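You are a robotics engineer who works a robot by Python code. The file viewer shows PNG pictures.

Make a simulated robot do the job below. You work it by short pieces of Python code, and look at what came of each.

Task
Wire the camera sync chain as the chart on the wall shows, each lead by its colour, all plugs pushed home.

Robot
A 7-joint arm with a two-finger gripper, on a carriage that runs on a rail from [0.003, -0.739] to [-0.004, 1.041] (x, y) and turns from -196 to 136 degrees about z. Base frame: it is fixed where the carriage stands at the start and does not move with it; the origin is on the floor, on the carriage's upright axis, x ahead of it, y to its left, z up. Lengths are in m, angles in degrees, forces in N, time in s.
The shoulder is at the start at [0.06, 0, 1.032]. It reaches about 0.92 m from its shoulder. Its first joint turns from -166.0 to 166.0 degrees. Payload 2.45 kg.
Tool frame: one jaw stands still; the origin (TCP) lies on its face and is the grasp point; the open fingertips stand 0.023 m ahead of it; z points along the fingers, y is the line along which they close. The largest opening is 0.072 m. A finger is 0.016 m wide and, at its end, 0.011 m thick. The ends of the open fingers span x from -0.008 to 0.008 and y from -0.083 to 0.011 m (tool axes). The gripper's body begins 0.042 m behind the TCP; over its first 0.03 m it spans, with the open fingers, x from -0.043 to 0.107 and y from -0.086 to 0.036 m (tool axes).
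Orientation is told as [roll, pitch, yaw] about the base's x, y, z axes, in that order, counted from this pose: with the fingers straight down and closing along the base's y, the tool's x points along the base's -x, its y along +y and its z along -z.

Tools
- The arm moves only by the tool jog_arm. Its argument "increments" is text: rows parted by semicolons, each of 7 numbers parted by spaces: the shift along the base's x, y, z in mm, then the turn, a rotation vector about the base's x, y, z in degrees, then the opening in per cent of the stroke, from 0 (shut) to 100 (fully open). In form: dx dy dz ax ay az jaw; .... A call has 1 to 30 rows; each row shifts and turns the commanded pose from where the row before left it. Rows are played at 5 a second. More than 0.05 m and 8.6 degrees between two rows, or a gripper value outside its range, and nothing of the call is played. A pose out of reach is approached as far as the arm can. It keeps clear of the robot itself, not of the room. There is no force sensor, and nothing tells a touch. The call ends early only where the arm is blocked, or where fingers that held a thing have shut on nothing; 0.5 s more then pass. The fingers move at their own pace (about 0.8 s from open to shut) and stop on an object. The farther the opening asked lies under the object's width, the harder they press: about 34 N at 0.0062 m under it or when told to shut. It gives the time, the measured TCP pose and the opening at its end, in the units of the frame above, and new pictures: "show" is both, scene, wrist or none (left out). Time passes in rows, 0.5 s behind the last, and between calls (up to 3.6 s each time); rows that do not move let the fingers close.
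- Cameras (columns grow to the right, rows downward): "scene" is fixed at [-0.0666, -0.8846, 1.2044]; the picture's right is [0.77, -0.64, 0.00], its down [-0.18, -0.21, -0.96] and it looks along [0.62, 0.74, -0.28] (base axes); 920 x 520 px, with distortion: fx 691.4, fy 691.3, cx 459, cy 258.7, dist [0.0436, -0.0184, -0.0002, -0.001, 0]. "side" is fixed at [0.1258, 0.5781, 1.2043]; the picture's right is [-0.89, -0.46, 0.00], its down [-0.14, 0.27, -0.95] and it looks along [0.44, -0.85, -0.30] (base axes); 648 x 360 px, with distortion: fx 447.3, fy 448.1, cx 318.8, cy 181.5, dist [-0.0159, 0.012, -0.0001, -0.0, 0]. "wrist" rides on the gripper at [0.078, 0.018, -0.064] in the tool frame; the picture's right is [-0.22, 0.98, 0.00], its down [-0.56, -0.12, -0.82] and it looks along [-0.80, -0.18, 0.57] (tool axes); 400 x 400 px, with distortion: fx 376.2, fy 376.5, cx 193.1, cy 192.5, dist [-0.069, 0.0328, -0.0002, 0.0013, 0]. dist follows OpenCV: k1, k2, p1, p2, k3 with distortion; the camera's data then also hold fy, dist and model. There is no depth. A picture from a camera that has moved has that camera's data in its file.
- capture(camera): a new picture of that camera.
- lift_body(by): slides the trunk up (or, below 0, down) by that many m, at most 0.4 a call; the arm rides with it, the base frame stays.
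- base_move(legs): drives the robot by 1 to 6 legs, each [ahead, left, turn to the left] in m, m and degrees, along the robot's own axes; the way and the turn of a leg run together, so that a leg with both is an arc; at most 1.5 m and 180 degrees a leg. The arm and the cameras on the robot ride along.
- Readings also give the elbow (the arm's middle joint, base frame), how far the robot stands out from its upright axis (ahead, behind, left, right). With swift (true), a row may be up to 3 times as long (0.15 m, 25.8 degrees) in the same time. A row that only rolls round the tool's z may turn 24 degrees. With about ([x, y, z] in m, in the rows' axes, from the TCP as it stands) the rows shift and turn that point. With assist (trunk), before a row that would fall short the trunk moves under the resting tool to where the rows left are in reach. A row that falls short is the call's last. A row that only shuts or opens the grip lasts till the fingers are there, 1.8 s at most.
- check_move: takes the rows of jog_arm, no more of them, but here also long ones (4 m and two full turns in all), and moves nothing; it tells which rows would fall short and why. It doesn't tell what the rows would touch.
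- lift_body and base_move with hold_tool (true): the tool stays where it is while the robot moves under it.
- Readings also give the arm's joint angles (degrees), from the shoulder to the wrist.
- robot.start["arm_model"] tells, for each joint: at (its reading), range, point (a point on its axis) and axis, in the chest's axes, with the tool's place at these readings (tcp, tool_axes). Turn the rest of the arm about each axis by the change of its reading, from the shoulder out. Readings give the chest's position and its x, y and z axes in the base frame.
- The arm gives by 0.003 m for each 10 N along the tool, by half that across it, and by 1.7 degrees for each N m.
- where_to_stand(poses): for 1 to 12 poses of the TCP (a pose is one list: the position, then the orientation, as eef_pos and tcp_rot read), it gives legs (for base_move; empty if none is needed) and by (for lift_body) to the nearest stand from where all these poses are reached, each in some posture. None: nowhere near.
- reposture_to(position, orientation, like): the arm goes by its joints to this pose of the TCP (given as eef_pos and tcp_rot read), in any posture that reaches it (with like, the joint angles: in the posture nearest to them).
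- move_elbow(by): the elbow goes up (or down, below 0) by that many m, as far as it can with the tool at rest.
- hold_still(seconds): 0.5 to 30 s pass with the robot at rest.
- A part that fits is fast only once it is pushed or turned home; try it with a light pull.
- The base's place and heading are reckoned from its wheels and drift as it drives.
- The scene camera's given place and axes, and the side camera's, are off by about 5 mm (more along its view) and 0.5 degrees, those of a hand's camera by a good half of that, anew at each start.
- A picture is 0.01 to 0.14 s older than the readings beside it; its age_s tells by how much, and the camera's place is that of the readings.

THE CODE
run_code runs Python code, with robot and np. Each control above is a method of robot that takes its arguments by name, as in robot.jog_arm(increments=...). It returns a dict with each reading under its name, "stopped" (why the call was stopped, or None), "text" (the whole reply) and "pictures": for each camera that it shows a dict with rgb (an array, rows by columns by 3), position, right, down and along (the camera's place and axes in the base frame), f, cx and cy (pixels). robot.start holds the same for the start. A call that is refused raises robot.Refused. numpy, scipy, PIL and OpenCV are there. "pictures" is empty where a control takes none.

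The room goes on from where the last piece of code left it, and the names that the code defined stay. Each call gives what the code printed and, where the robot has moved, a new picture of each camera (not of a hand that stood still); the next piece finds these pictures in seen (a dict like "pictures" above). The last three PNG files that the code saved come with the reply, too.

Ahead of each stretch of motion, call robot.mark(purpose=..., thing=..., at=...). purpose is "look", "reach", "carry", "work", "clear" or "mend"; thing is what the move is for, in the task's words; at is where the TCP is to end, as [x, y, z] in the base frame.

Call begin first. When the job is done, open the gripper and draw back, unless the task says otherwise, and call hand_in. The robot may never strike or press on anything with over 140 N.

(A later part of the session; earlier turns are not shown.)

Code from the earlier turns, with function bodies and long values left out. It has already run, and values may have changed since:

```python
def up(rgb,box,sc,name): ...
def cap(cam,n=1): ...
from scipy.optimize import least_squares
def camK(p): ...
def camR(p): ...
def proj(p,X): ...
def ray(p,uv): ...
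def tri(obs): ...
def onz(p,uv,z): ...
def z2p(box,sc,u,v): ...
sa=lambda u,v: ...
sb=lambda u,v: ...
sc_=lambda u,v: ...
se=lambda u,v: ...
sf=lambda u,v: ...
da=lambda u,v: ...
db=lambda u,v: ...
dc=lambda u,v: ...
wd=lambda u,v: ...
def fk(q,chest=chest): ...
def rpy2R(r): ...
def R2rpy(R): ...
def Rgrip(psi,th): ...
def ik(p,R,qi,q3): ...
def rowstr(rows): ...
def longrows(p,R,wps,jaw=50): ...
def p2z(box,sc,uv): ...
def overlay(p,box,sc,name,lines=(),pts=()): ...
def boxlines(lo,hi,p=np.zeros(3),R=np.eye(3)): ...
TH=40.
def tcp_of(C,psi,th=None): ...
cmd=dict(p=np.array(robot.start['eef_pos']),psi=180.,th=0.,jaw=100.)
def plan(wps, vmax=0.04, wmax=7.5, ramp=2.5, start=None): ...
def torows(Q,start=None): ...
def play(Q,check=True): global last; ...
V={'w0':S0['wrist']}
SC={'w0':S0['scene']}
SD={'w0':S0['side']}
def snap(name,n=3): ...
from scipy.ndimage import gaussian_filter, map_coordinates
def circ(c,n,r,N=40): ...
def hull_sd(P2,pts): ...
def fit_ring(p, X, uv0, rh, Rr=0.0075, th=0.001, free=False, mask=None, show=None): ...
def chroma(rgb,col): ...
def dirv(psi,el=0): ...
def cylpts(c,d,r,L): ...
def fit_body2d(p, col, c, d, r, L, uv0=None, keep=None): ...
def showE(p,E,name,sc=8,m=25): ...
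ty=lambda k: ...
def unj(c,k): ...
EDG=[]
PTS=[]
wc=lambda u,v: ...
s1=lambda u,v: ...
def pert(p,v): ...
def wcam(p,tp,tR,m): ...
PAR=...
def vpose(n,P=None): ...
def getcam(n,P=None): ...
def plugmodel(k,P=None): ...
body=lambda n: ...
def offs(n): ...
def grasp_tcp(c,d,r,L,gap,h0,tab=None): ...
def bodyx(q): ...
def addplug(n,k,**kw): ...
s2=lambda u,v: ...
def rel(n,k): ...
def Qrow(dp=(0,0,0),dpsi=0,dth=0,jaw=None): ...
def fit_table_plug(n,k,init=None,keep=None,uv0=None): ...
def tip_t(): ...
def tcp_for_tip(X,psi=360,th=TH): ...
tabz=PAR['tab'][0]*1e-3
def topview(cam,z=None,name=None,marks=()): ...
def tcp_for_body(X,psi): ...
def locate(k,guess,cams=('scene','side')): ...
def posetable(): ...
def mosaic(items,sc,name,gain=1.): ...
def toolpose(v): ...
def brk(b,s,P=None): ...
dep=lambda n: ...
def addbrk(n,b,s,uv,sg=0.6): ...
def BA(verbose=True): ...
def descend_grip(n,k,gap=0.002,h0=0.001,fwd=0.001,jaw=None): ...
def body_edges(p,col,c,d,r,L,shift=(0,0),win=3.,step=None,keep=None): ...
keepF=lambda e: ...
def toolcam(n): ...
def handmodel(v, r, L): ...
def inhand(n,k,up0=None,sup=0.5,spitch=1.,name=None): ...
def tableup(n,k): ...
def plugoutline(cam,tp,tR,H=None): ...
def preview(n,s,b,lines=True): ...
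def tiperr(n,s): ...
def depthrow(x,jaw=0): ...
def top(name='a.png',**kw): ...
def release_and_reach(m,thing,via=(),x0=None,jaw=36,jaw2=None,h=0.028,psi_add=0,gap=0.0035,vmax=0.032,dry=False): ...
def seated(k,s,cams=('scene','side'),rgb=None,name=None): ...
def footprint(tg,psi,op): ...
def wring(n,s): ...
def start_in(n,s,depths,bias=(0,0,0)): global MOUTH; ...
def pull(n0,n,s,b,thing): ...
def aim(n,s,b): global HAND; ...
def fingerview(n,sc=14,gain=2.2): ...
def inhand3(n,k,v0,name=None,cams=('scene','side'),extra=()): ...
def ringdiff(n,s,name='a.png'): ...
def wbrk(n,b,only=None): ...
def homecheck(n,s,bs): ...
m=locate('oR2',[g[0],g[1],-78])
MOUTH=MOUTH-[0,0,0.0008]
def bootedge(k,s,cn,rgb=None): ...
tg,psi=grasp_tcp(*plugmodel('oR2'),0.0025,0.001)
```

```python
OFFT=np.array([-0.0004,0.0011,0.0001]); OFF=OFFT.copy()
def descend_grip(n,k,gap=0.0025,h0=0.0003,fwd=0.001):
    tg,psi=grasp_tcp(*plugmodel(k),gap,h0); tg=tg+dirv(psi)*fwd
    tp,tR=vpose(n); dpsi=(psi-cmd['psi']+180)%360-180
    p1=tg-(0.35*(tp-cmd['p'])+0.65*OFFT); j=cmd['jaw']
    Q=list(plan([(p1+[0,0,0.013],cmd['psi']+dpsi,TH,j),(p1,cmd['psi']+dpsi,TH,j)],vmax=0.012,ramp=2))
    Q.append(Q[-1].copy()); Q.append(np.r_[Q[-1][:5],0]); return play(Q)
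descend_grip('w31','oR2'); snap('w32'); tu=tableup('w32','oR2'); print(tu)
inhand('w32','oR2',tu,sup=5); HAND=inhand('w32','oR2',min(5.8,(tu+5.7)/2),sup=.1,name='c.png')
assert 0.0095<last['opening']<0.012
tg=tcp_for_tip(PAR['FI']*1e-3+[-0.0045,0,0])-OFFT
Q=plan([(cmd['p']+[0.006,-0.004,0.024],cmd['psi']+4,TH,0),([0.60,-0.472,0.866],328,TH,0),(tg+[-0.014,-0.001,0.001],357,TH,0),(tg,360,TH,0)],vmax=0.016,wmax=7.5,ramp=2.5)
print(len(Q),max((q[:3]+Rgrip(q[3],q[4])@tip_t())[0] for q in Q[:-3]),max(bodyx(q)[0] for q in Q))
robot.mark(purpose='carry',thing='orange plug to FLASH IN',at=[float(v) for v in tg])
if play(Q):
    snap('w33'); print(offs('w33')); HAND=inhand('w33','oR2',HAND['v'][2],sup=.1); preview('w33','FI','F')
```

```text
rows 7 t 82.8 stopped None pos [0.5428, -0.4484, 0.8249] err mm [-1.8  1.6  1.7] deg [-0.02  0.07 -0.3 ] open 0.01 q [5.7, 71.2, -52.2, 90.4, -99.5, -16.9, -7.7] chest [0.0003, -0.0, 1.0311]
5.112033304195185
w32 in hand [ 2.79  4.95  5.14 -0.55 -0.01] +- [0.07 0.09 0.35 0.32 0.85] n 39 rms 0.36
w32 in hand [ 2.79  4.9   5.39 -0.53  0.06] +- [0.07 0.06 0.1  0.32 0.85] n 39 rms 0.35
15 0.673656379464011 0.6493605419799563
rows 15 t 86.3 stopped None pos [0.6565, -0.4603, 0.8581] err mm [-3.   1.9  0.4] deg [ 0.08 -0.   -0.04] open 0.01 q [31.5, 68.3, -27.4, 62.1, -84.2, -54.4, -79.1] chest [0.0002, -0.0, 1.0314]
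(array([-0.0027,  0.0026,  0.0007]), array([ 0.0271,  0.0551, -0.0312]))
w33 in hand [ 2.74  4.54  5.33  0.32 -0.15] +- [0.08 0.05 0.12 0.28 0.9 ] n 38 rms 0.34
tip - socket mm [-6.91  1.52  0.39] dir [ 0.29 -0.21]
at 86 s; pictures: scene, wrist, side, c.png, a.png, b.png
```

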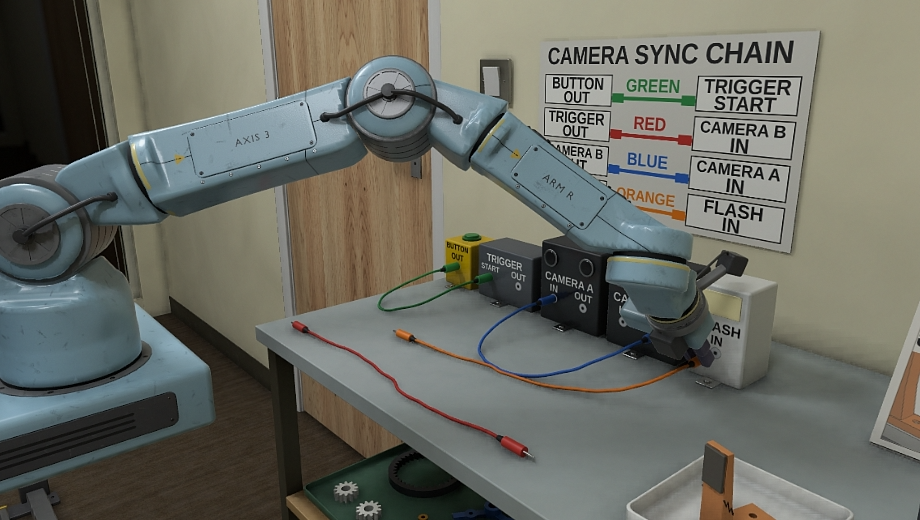

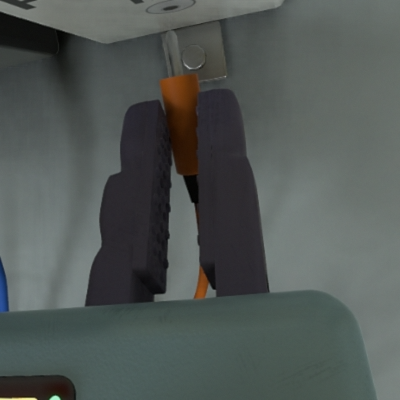

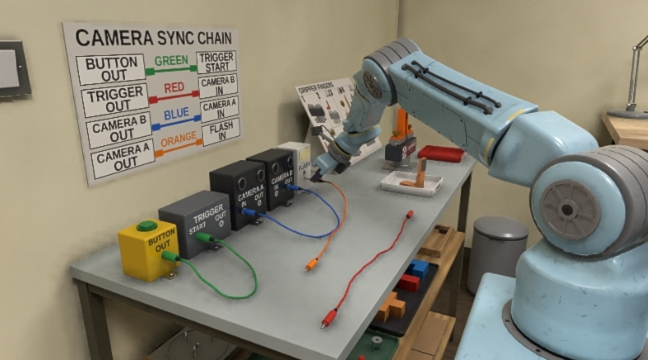

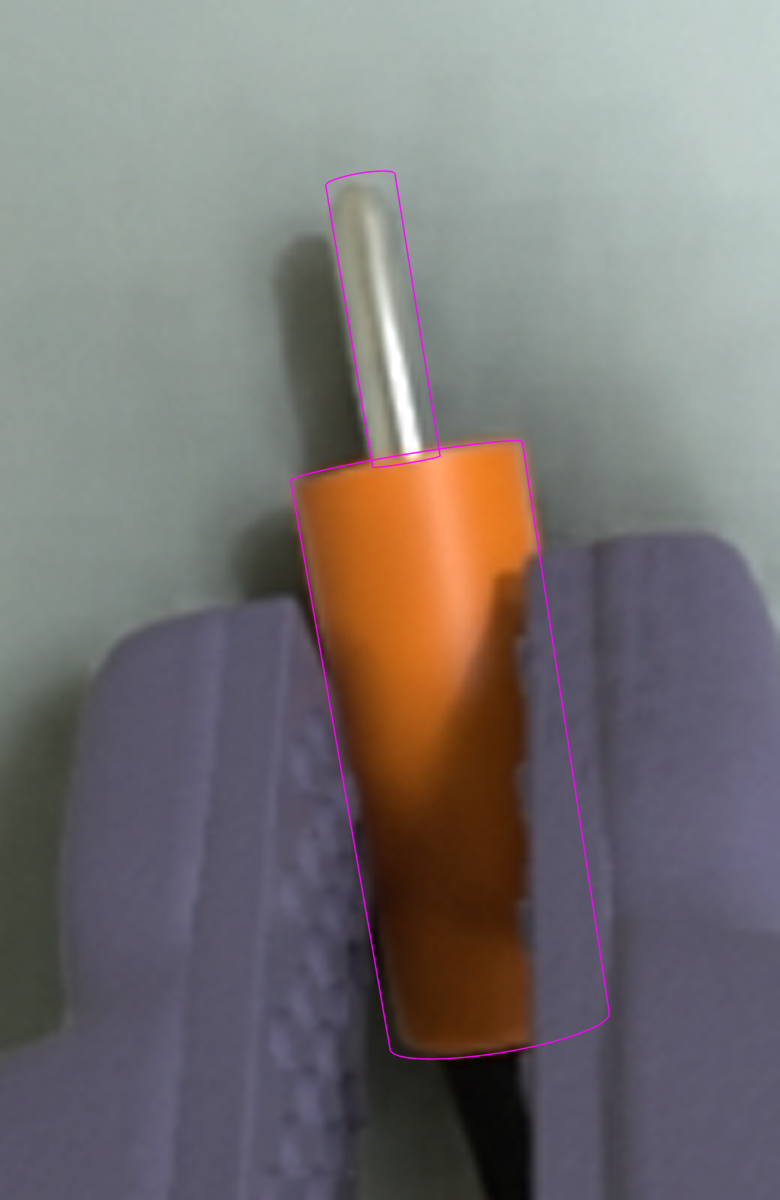

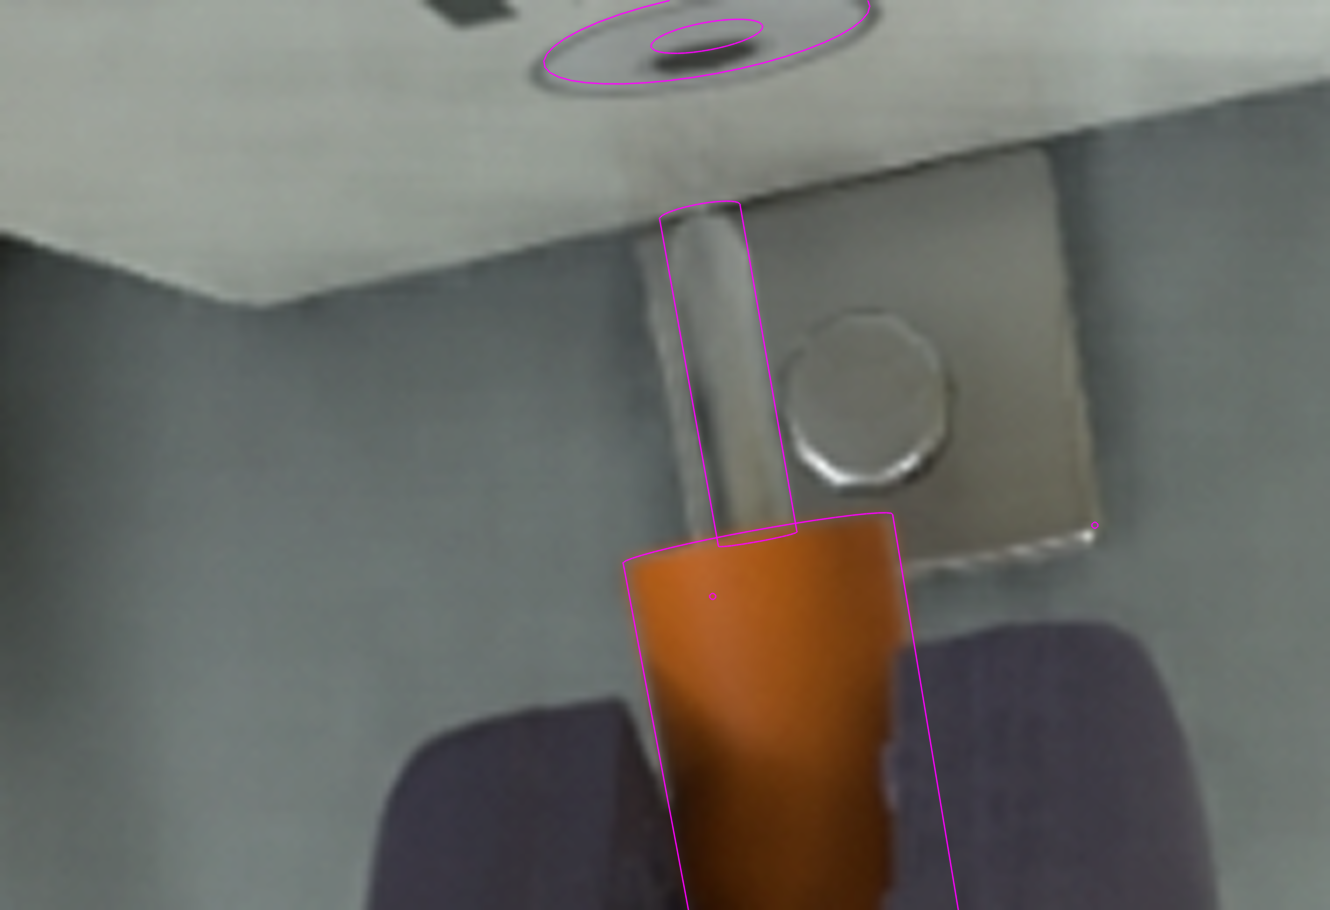

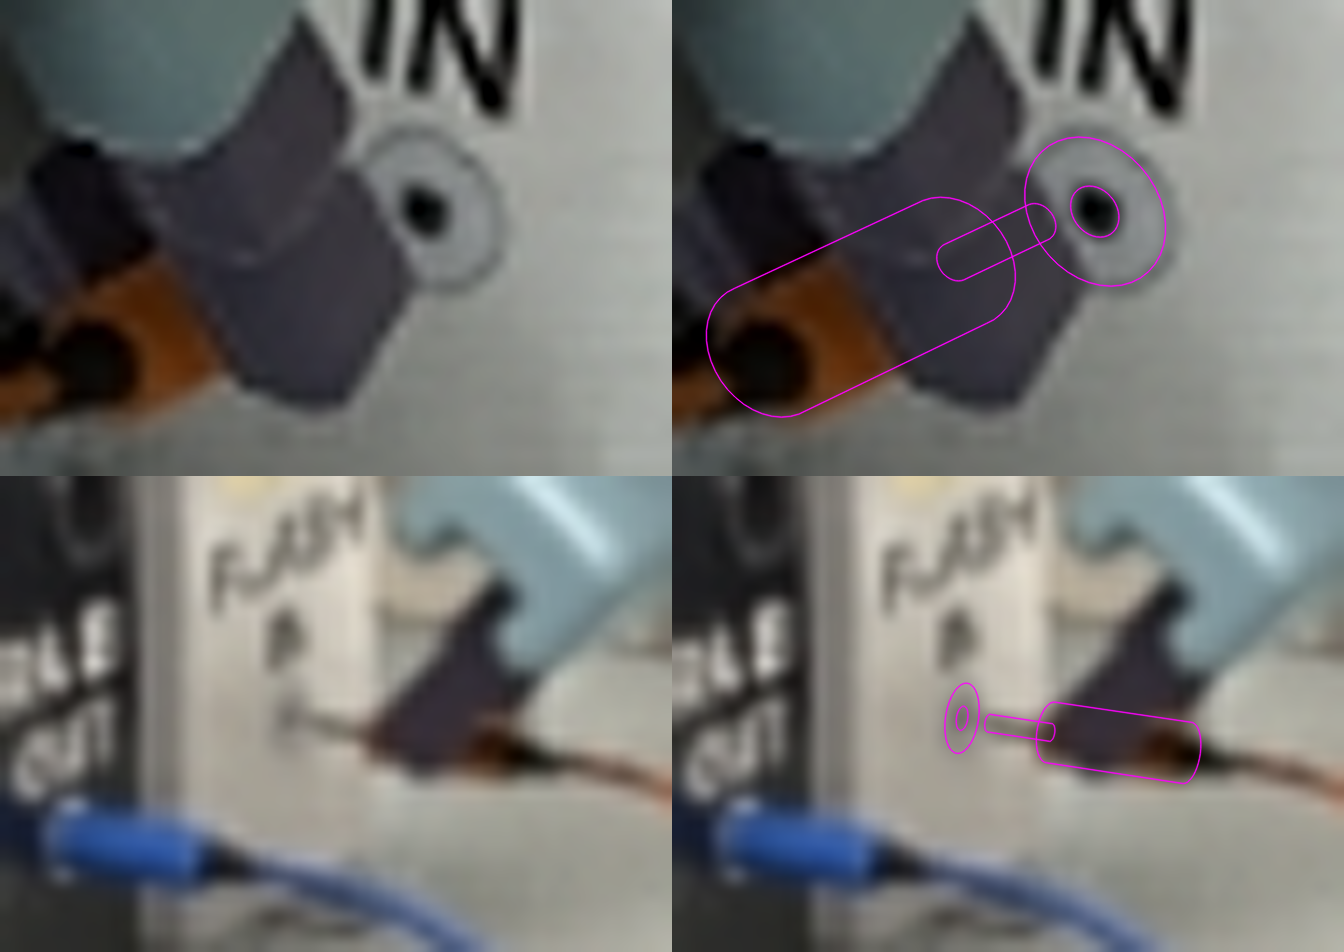

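```python
PTS.append(('w33','FI',z2p((70,0),7,705,47),0.5)); addbrk('w33','F',-1,z2p((70,0),7,1091,536)); BA(['vw33'])
def dz_fixed(n,name='c.png'):
    # height of the held plug against the model, from its lower outline and boot in the scene camera
    tp,tR=vpose(n); c=dict(getcam('scene'),rgb=SC[n]['rgb']); C,d=tp+tR@HAND['c'],tR@HAND['d']; r,L=HAND['r'],HAND['L']
    F2=proj(c,np.concatenate(boxlines([-.009,0,-.04],[.009,.012,.024],tp,tR))); rear=proj(c,C-d*L/2)[0]; dz=0
    for it in range(3):
        E=body_edges(c,HAND['k'][0],C+[0,0,dz*1e-3],d,r,L,win=2,step=.5,keep=lambda e:hull_sd(F2,np.array([e]))[0]>1 and e[0]>rear[0]+1.5 and e[1]>rear[1])
        dz=least_squares(lambda v:hull_sd(proj(c,cylpts(C+[0,0,v[0]*1e-3],d,r,L)),E),[dz],loss='soft_l1',f_scale=.3).x[0]
    print(n,'dz by lower outline %.2f'%dz,len(E)); 
    if name:
        u,v=rear.astype(int); B=C-d*L/2+[0,0,dz*1e-3]; cl=lambda P:np.r_[P,P[:1]]
        overlay(dict(c,rgb=np.clip(c['rgb']*1.8,0,255).astype(np.uint8)),(u-14,v-18,u+32,v+12),24,name,plugoutline(c,tp+[0,0,dz*1e-3],tR)+[cl(circ(B,d,.0038))])
    return dz
dz=dz_fixed('w33'); preview('w33','FI','F')
```

```text
vw33 [ 0.36 -0.15  0.   -0.01 -0.01  0.  ] +- [0.27 0.21 0.47 0.08 0.08 0.08]
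large []
w33 dz by lower outline -0.11 11
tip - socket mm [-6.49  1.38  0.38] dir [ 0.29 -0.2 ]
at 86 s; pictures: c.png, a.png, b.png
```

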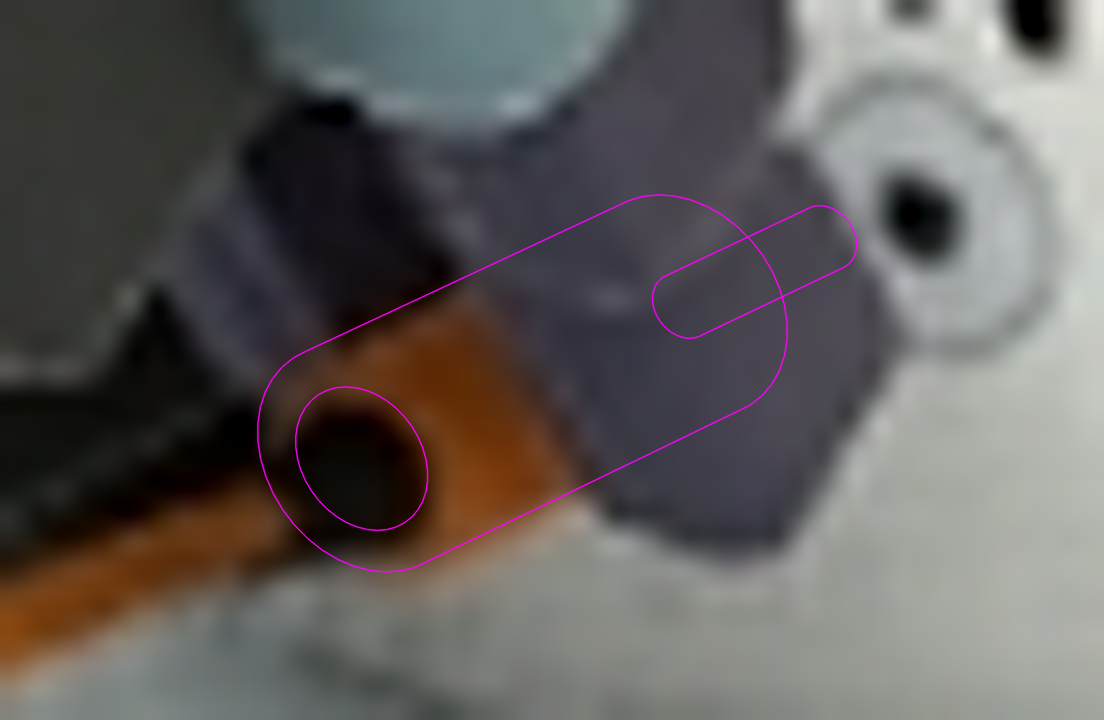

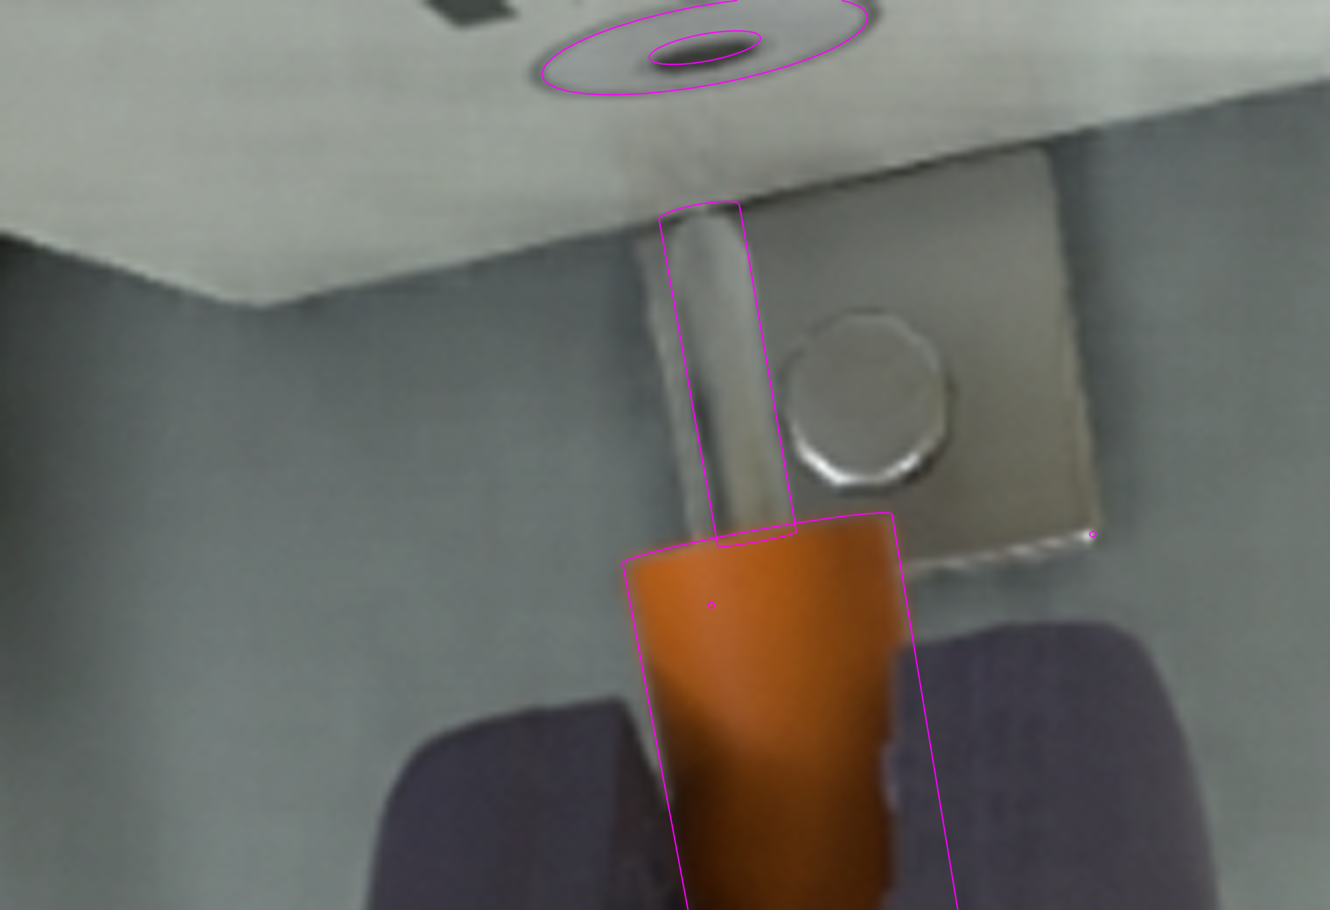

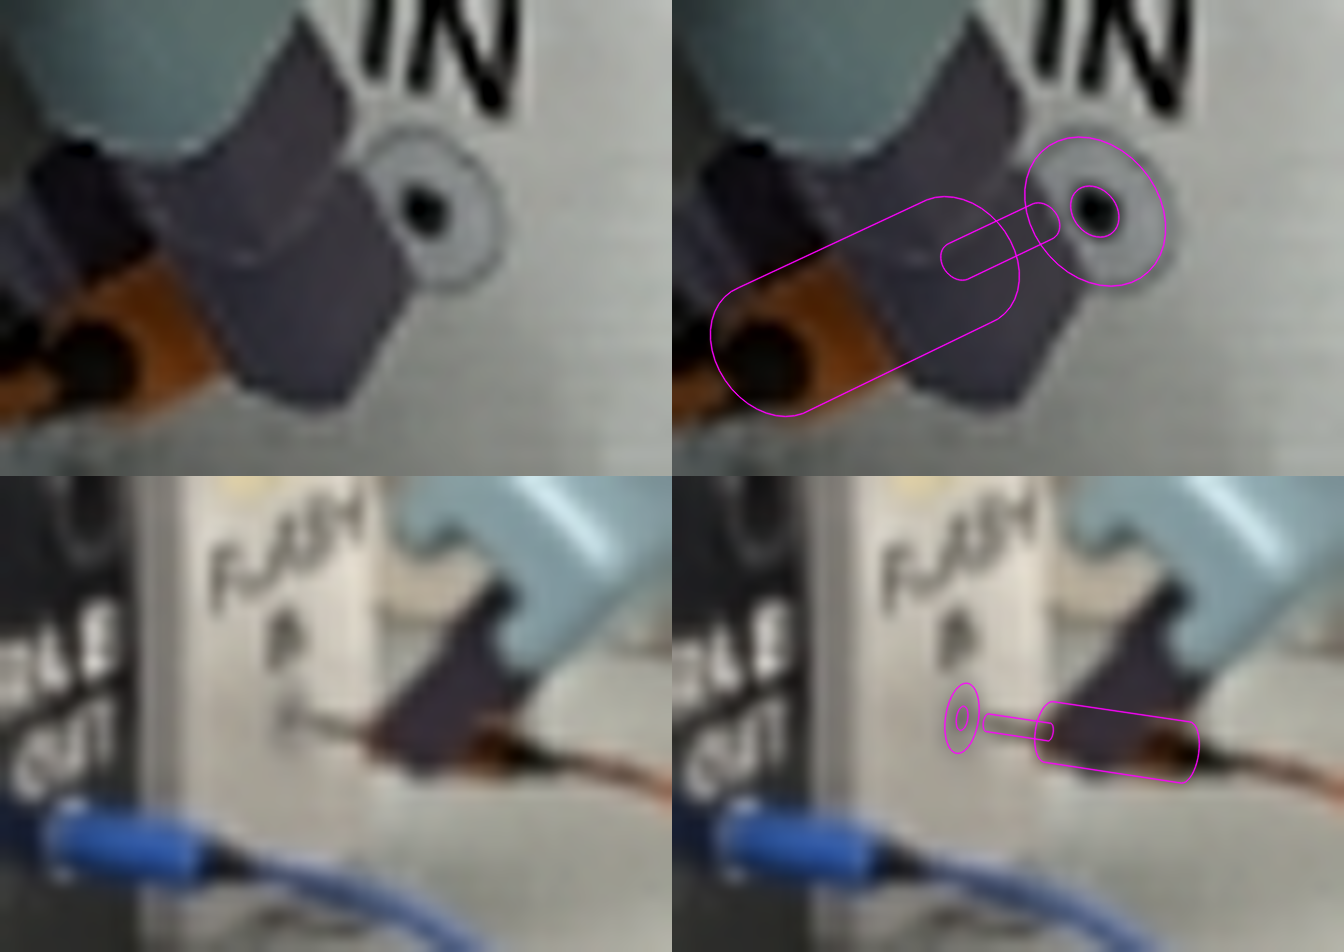

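```python
robot.mark(purpose='work',thing='push orange plug into FLASH IN',at=[float(v) for v in tcp_for_tip(PAR['FI']*1e-3+[0.014,0,0])])
start_in('w33','FI',[-4,-2,-0.3,1.8,4],(0,-0.15,-1.05)); snap('w34'); print(offs('w34'))
inhand('w34','oR2',5.3,sup=.1); preview('w34','FI','F')
```

```text
err [-6.49  1.23 -0.67] 0.11
rows 5 t 87.8 stopped None pos [0.6679, -0.4616, 0.8589] err mm [-2.1  1.8  0.5] deg [0.15 0.3  0.09] open 0.01 q [31.4, 69.8, -28.0, 58.3, -85.6, -55.2, -75.4] chest [0.0002, 0.0001, 1.0313]
(array([-0.0023,  0.0017,  0.0002]), array([0.1016, 0.2554, 0.0917]))
w34 in hand [2.74 4.56 5.23 0.38 0.  ] +- [0.07 0.05 0.13 0.28 0.86] n 41 rms 0.37
tip - socket mm [ 4.02 -0.42  0.42] dir [ 0.34 -0.41]
at 88 s; pictures: scene, wrist, side, a.png, b.png
```

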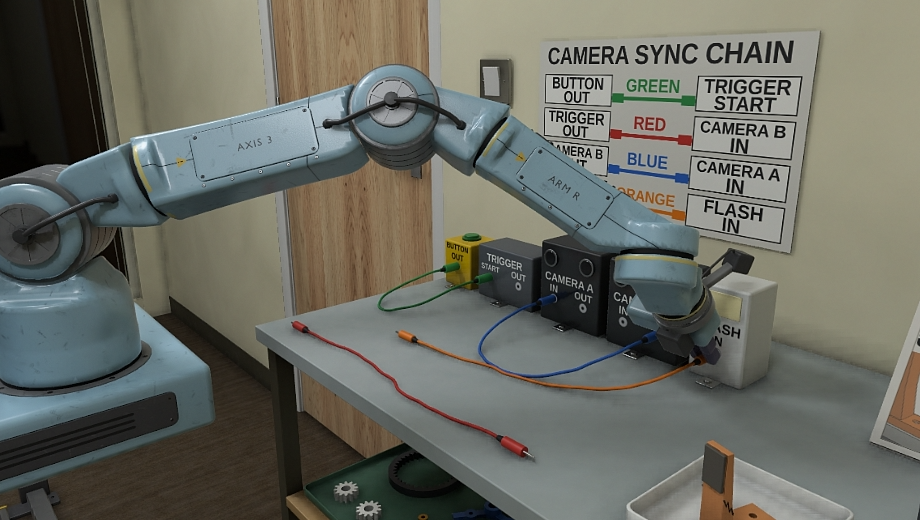

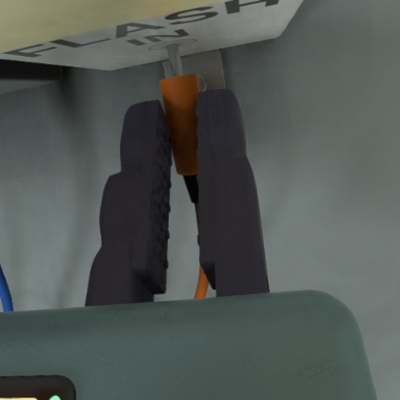

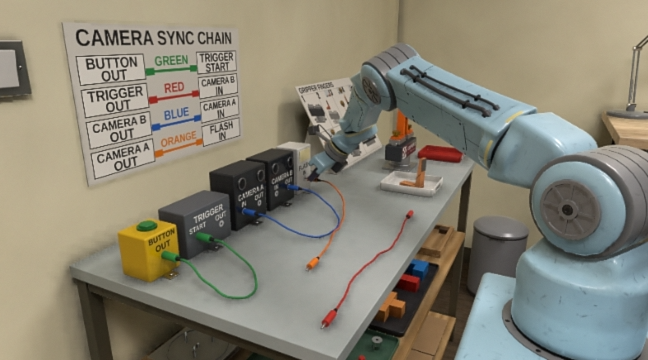

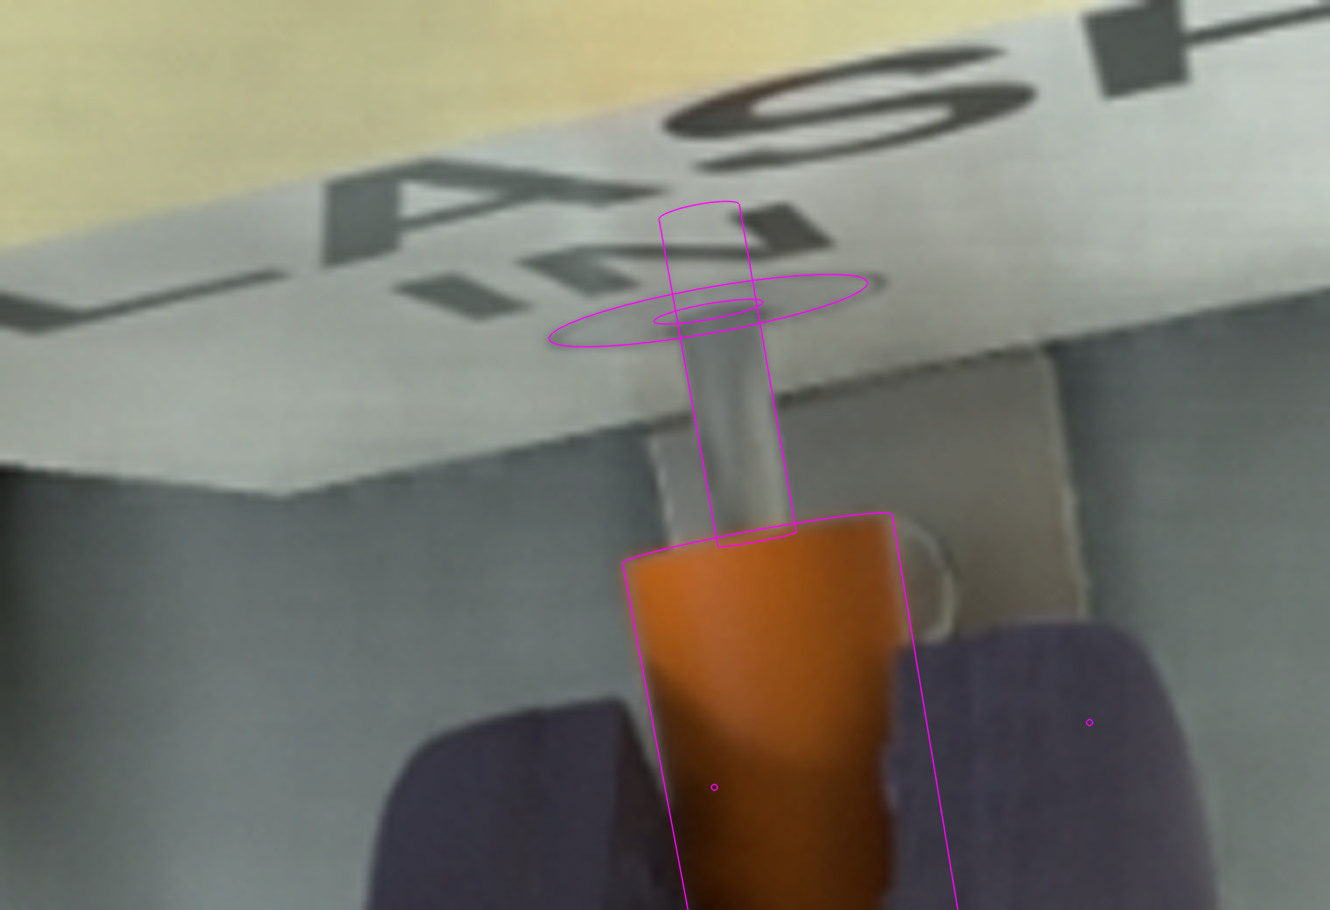

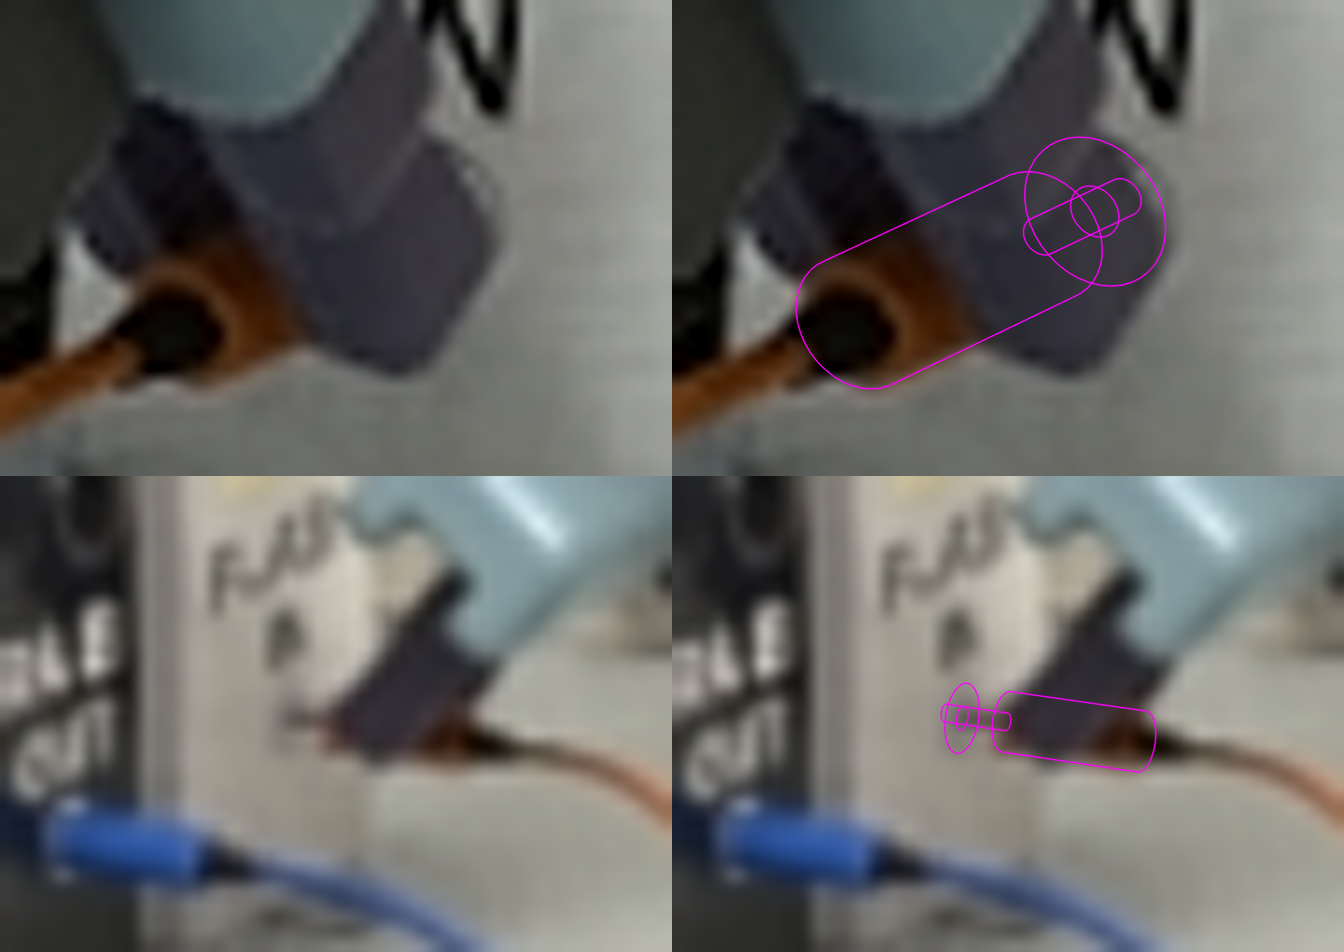

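```python
def depthrow(x,jaw=0):
    ax=dirv(-np.degrees(PAR['line'][1]/1000)); over=max(0,x-HAND['pin']*1e3)
    return np.r_[tcp_for_tip(MOUTH+ax*x*1e-3+[0,0,-0.08e-3*over],cmd['psi']),cmd['psi'],TH,jaw]
play([depthrow(x) for x in(7,11,15,18,20,20)],False); snap('w35'); print(offs('w35'),tiperr('w35','FI'))
mosaic([(V['w34']['rgb'],(130,30,230,200)),(V['w35']['rgb'],(130,30,230,200))],7,'c.png',1.4)
```

```text
rows 6 t 89.0 stopped None pos [0.6787, -0.4617, 0.8595] err mm [-7.3  1.6  1.6] deg [0.31 0.7  0.42] open 0.0102 q [31.4, 71.5, -28.6, 54.1, -87.3, -56.3, -71.1] chest [-0.0018, 0.0005, 1.0317]
(array([-0.007 ,  0.001 ,  0.0019]), array([0.2253, 0.7233, 0.4961])) (array([ 0.0152, -0.0008,  0.0013]), np.float64(0.5696773943644566))
at 89 s; pictures: scene, wrist, side, c.png
```

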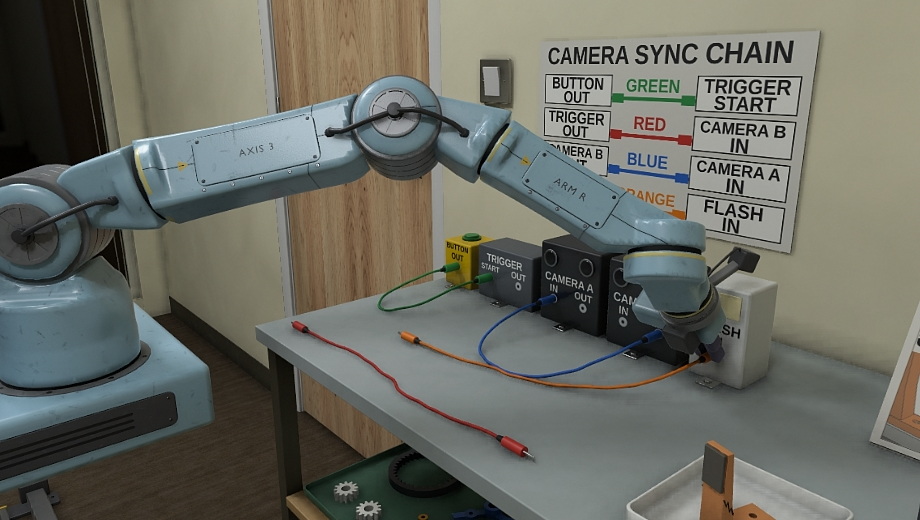

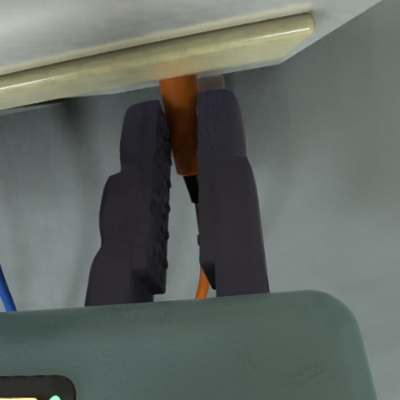

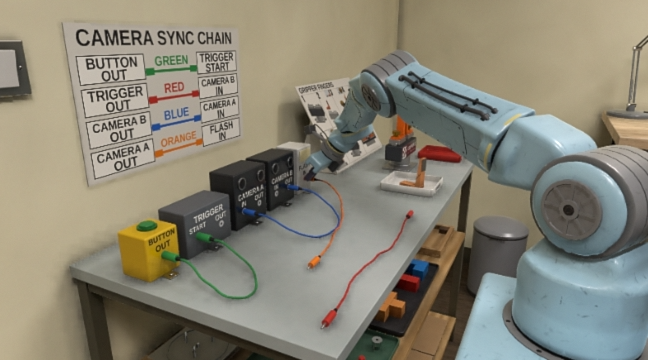

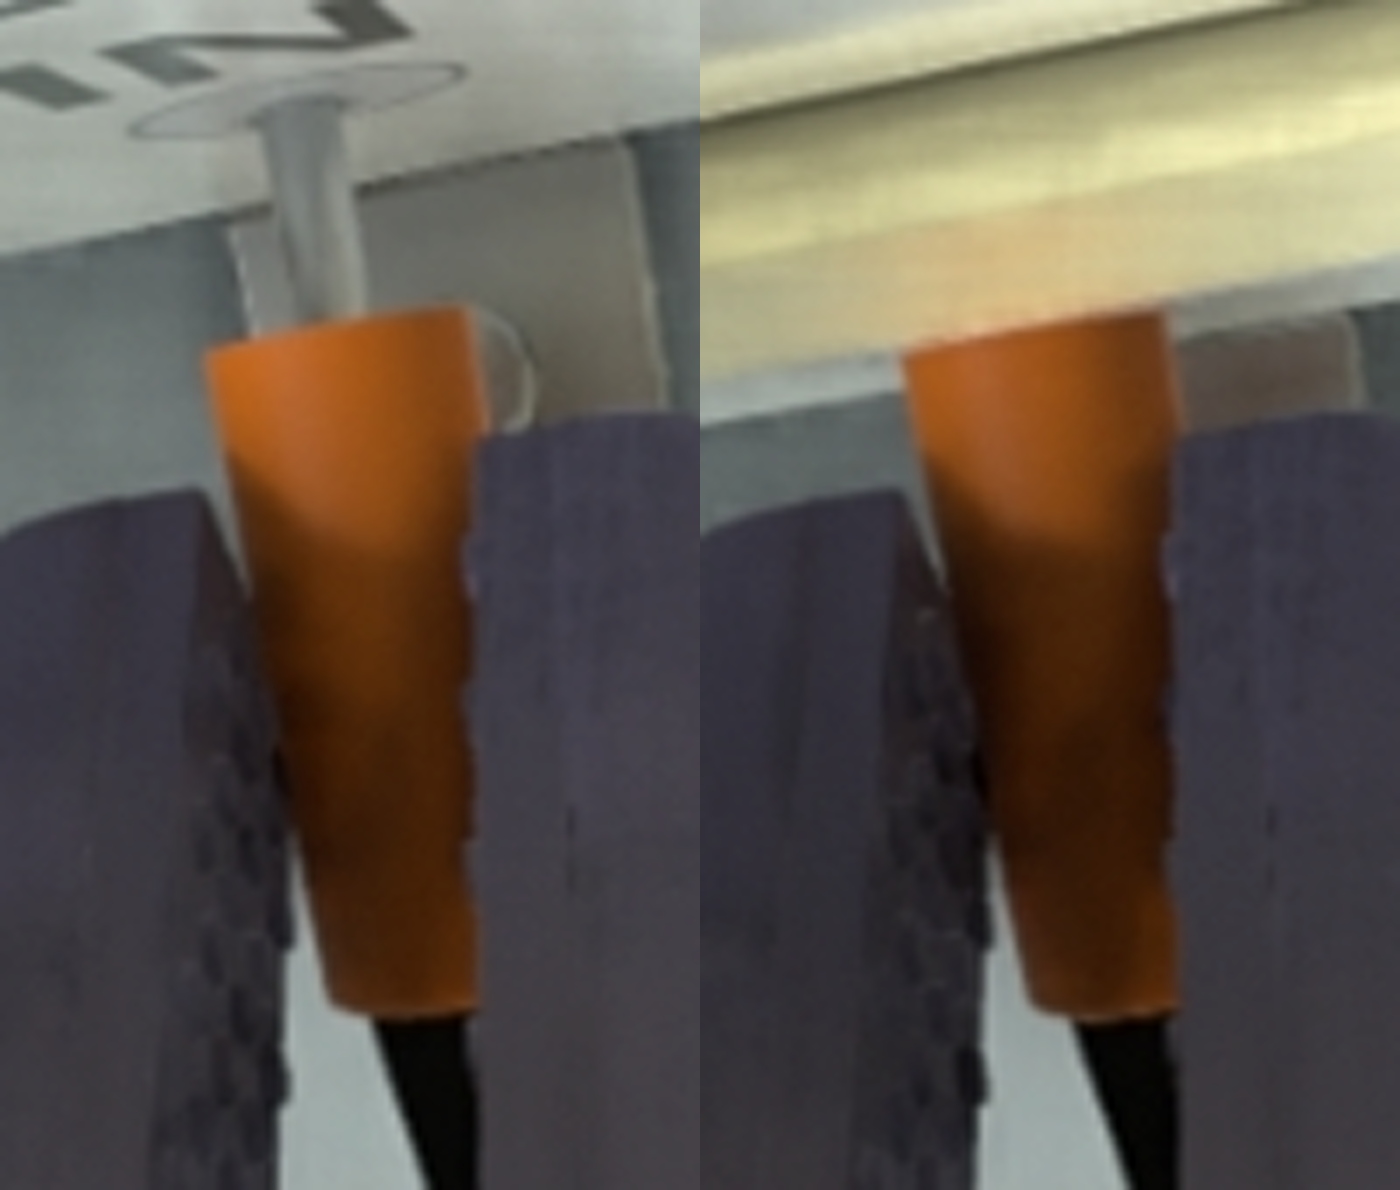

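```python
MOUTH=MOUTH-[0.001,0,0]
robot.mark(purpose='work',thing='light pull on orange plug in FLASH IN',at=[float(v) for v in depthrow(12.8)[:3]])
play([depthrow(x) for x in(15,12.8)],False); snap('w36'); print(offs('w36'),tiperr('w36','FI'))
mosaic([(V['w35']['rgb'],(130,45,230,135)),(V['w36']['rgb'],(130,45,230,135))],7,'a.png',1.4)
print([bootedge('o','FI','scene',SC[n]['rgb']) for n in('w35','w36')])
g=onz(getcam('scene'),(409,337),tabz+0.006); m=locate('oL2',[g[0],g[1],92]); top('b.png');
```

```text
rows 2 t 89.7 stopped None pos [0.6785, -0.4614, 0.8592] err mm [0.7 1.9 0.8] deg [0.08 0.2  0.13] open 0.01 q [31.3, 70.9, -28.3, 55.6, -86.4, -55.3, -73.0] chest [-0.0007, -0.0003, 1.0311]
(array([0.0005, 0.0012, 0.0014]), array([0.0009, 0.128 , 0.1037])) (array([ 0.0147, -0.001 ,  0.0017]), np.float64(0.17536138700759554))
[-2.05, -1.31]
oL2 [481.5 -92.7  92.1] n [40, 34] rms 0.35
at 90 s; pictures: scene, wrist, side, a.png, b.png
```

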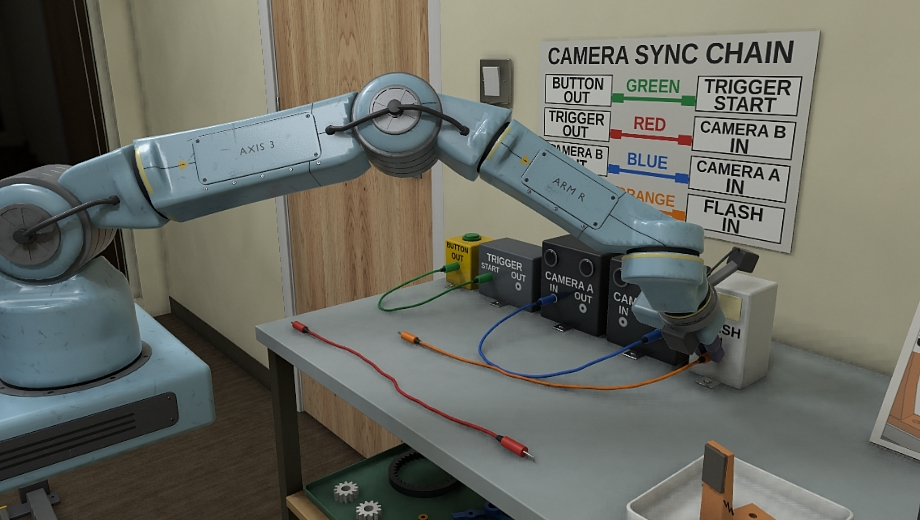

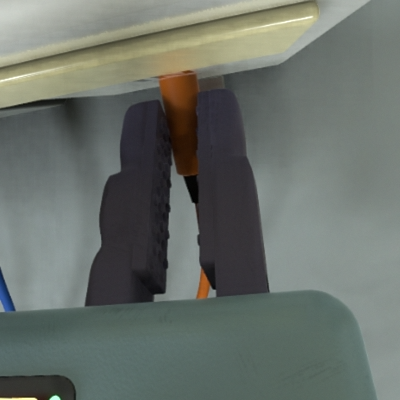

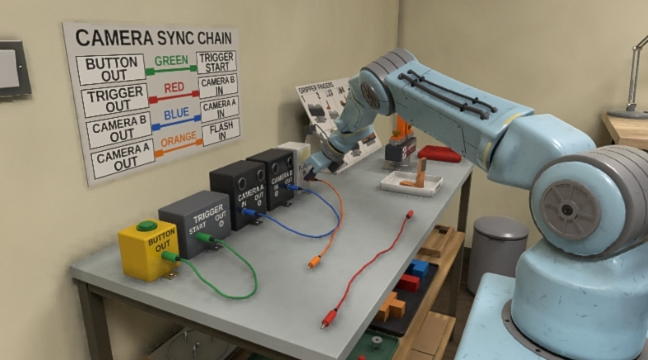

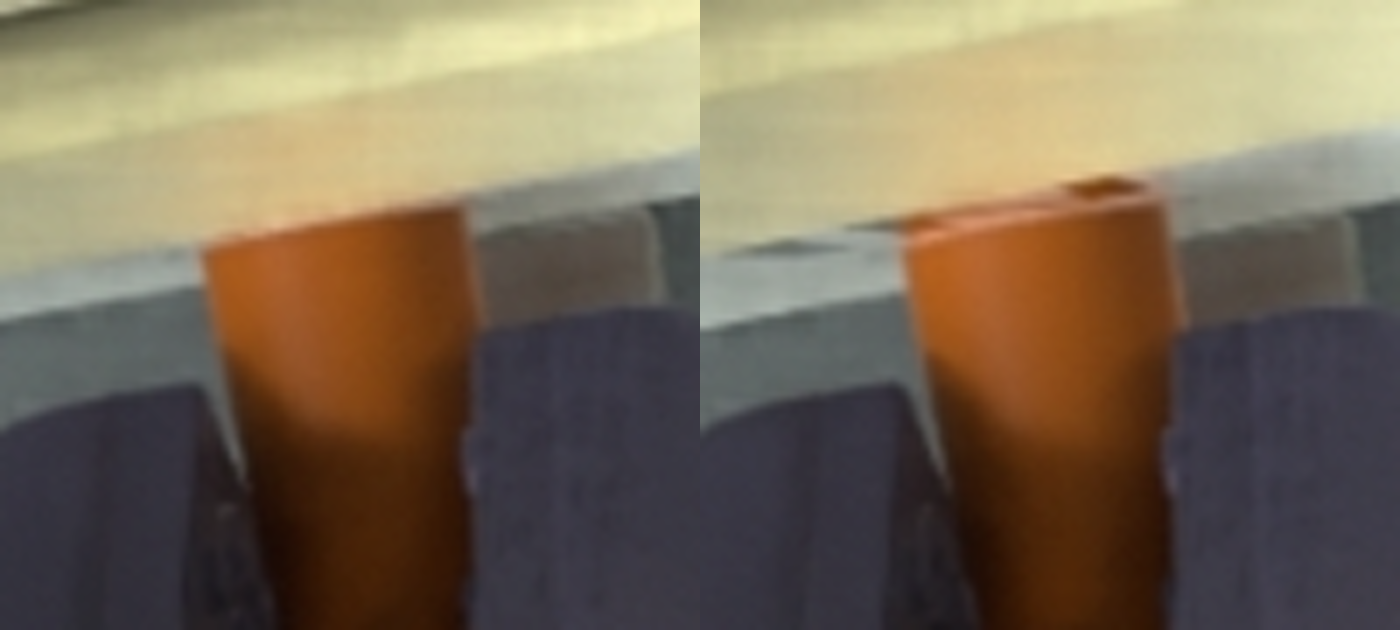

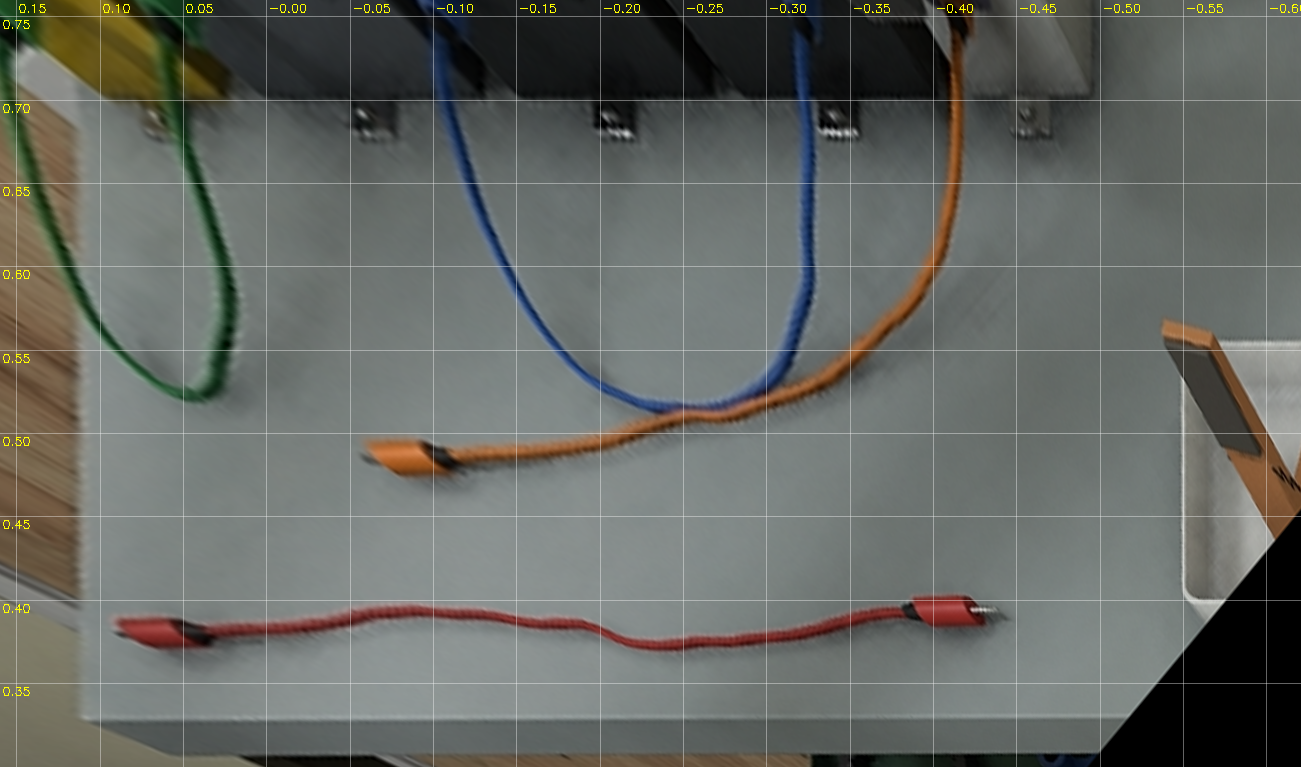

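```python
Q=release_and_reach(m,'orange lead, free plug',via=[([0.565,-0.27,0.905],405)],jaw=32,h=0.024,vmax=0.036)
snap('w37'); print(offs('w37'))
E=addplug('w37','oL2',keep=keepF); BA(['oL2','vw37','tab']); rel('w37','oL2')
```

```text
16 max body x 0.6649
rows 1 t 90.2 stopped None pos [0.677, -0.4625, 0.8607] err mm [-0.8  0.8  2.3] deg [0.08 0.2  0.13] open 0.0233 q [31.4, 70.9, -28.4, 55.5, -86.4, -55.5, -72.9] chest [-0.0009, -0.0002, 1.0312]
rows 16 t 93.8 stopped None pos [0.4906, -0.1079, 0.8492] err mm [-1.4 -0.3  1. ] deg [ 0.11 -0.23 -0.03] open 0.0233 q [13.1, 50.3, -19.7, 109.0, -102.6, -76.0, -144.5] chest [-0.0009, -0.0002, 1.0312]
(array([-0.0012,  0.0002,  0.0002]), array([ 0.1068, -0.2879, -0.0846]))
tab [800.5] +- [0.37]
oL2 [481.64 -92.08  92.43] +- [0.36 0.45 0.5 ]
vw37 [-0.1  -0.07  0.   -0.    0.    0.  ] +- [0.35 0.44 0.44 0.08 0.08 0.08]
large []
corner above table 25.19, gap 2.64, behind front 22.05, yaw diff 0.38
at 94 s; pictures: scene, wrist, side
```

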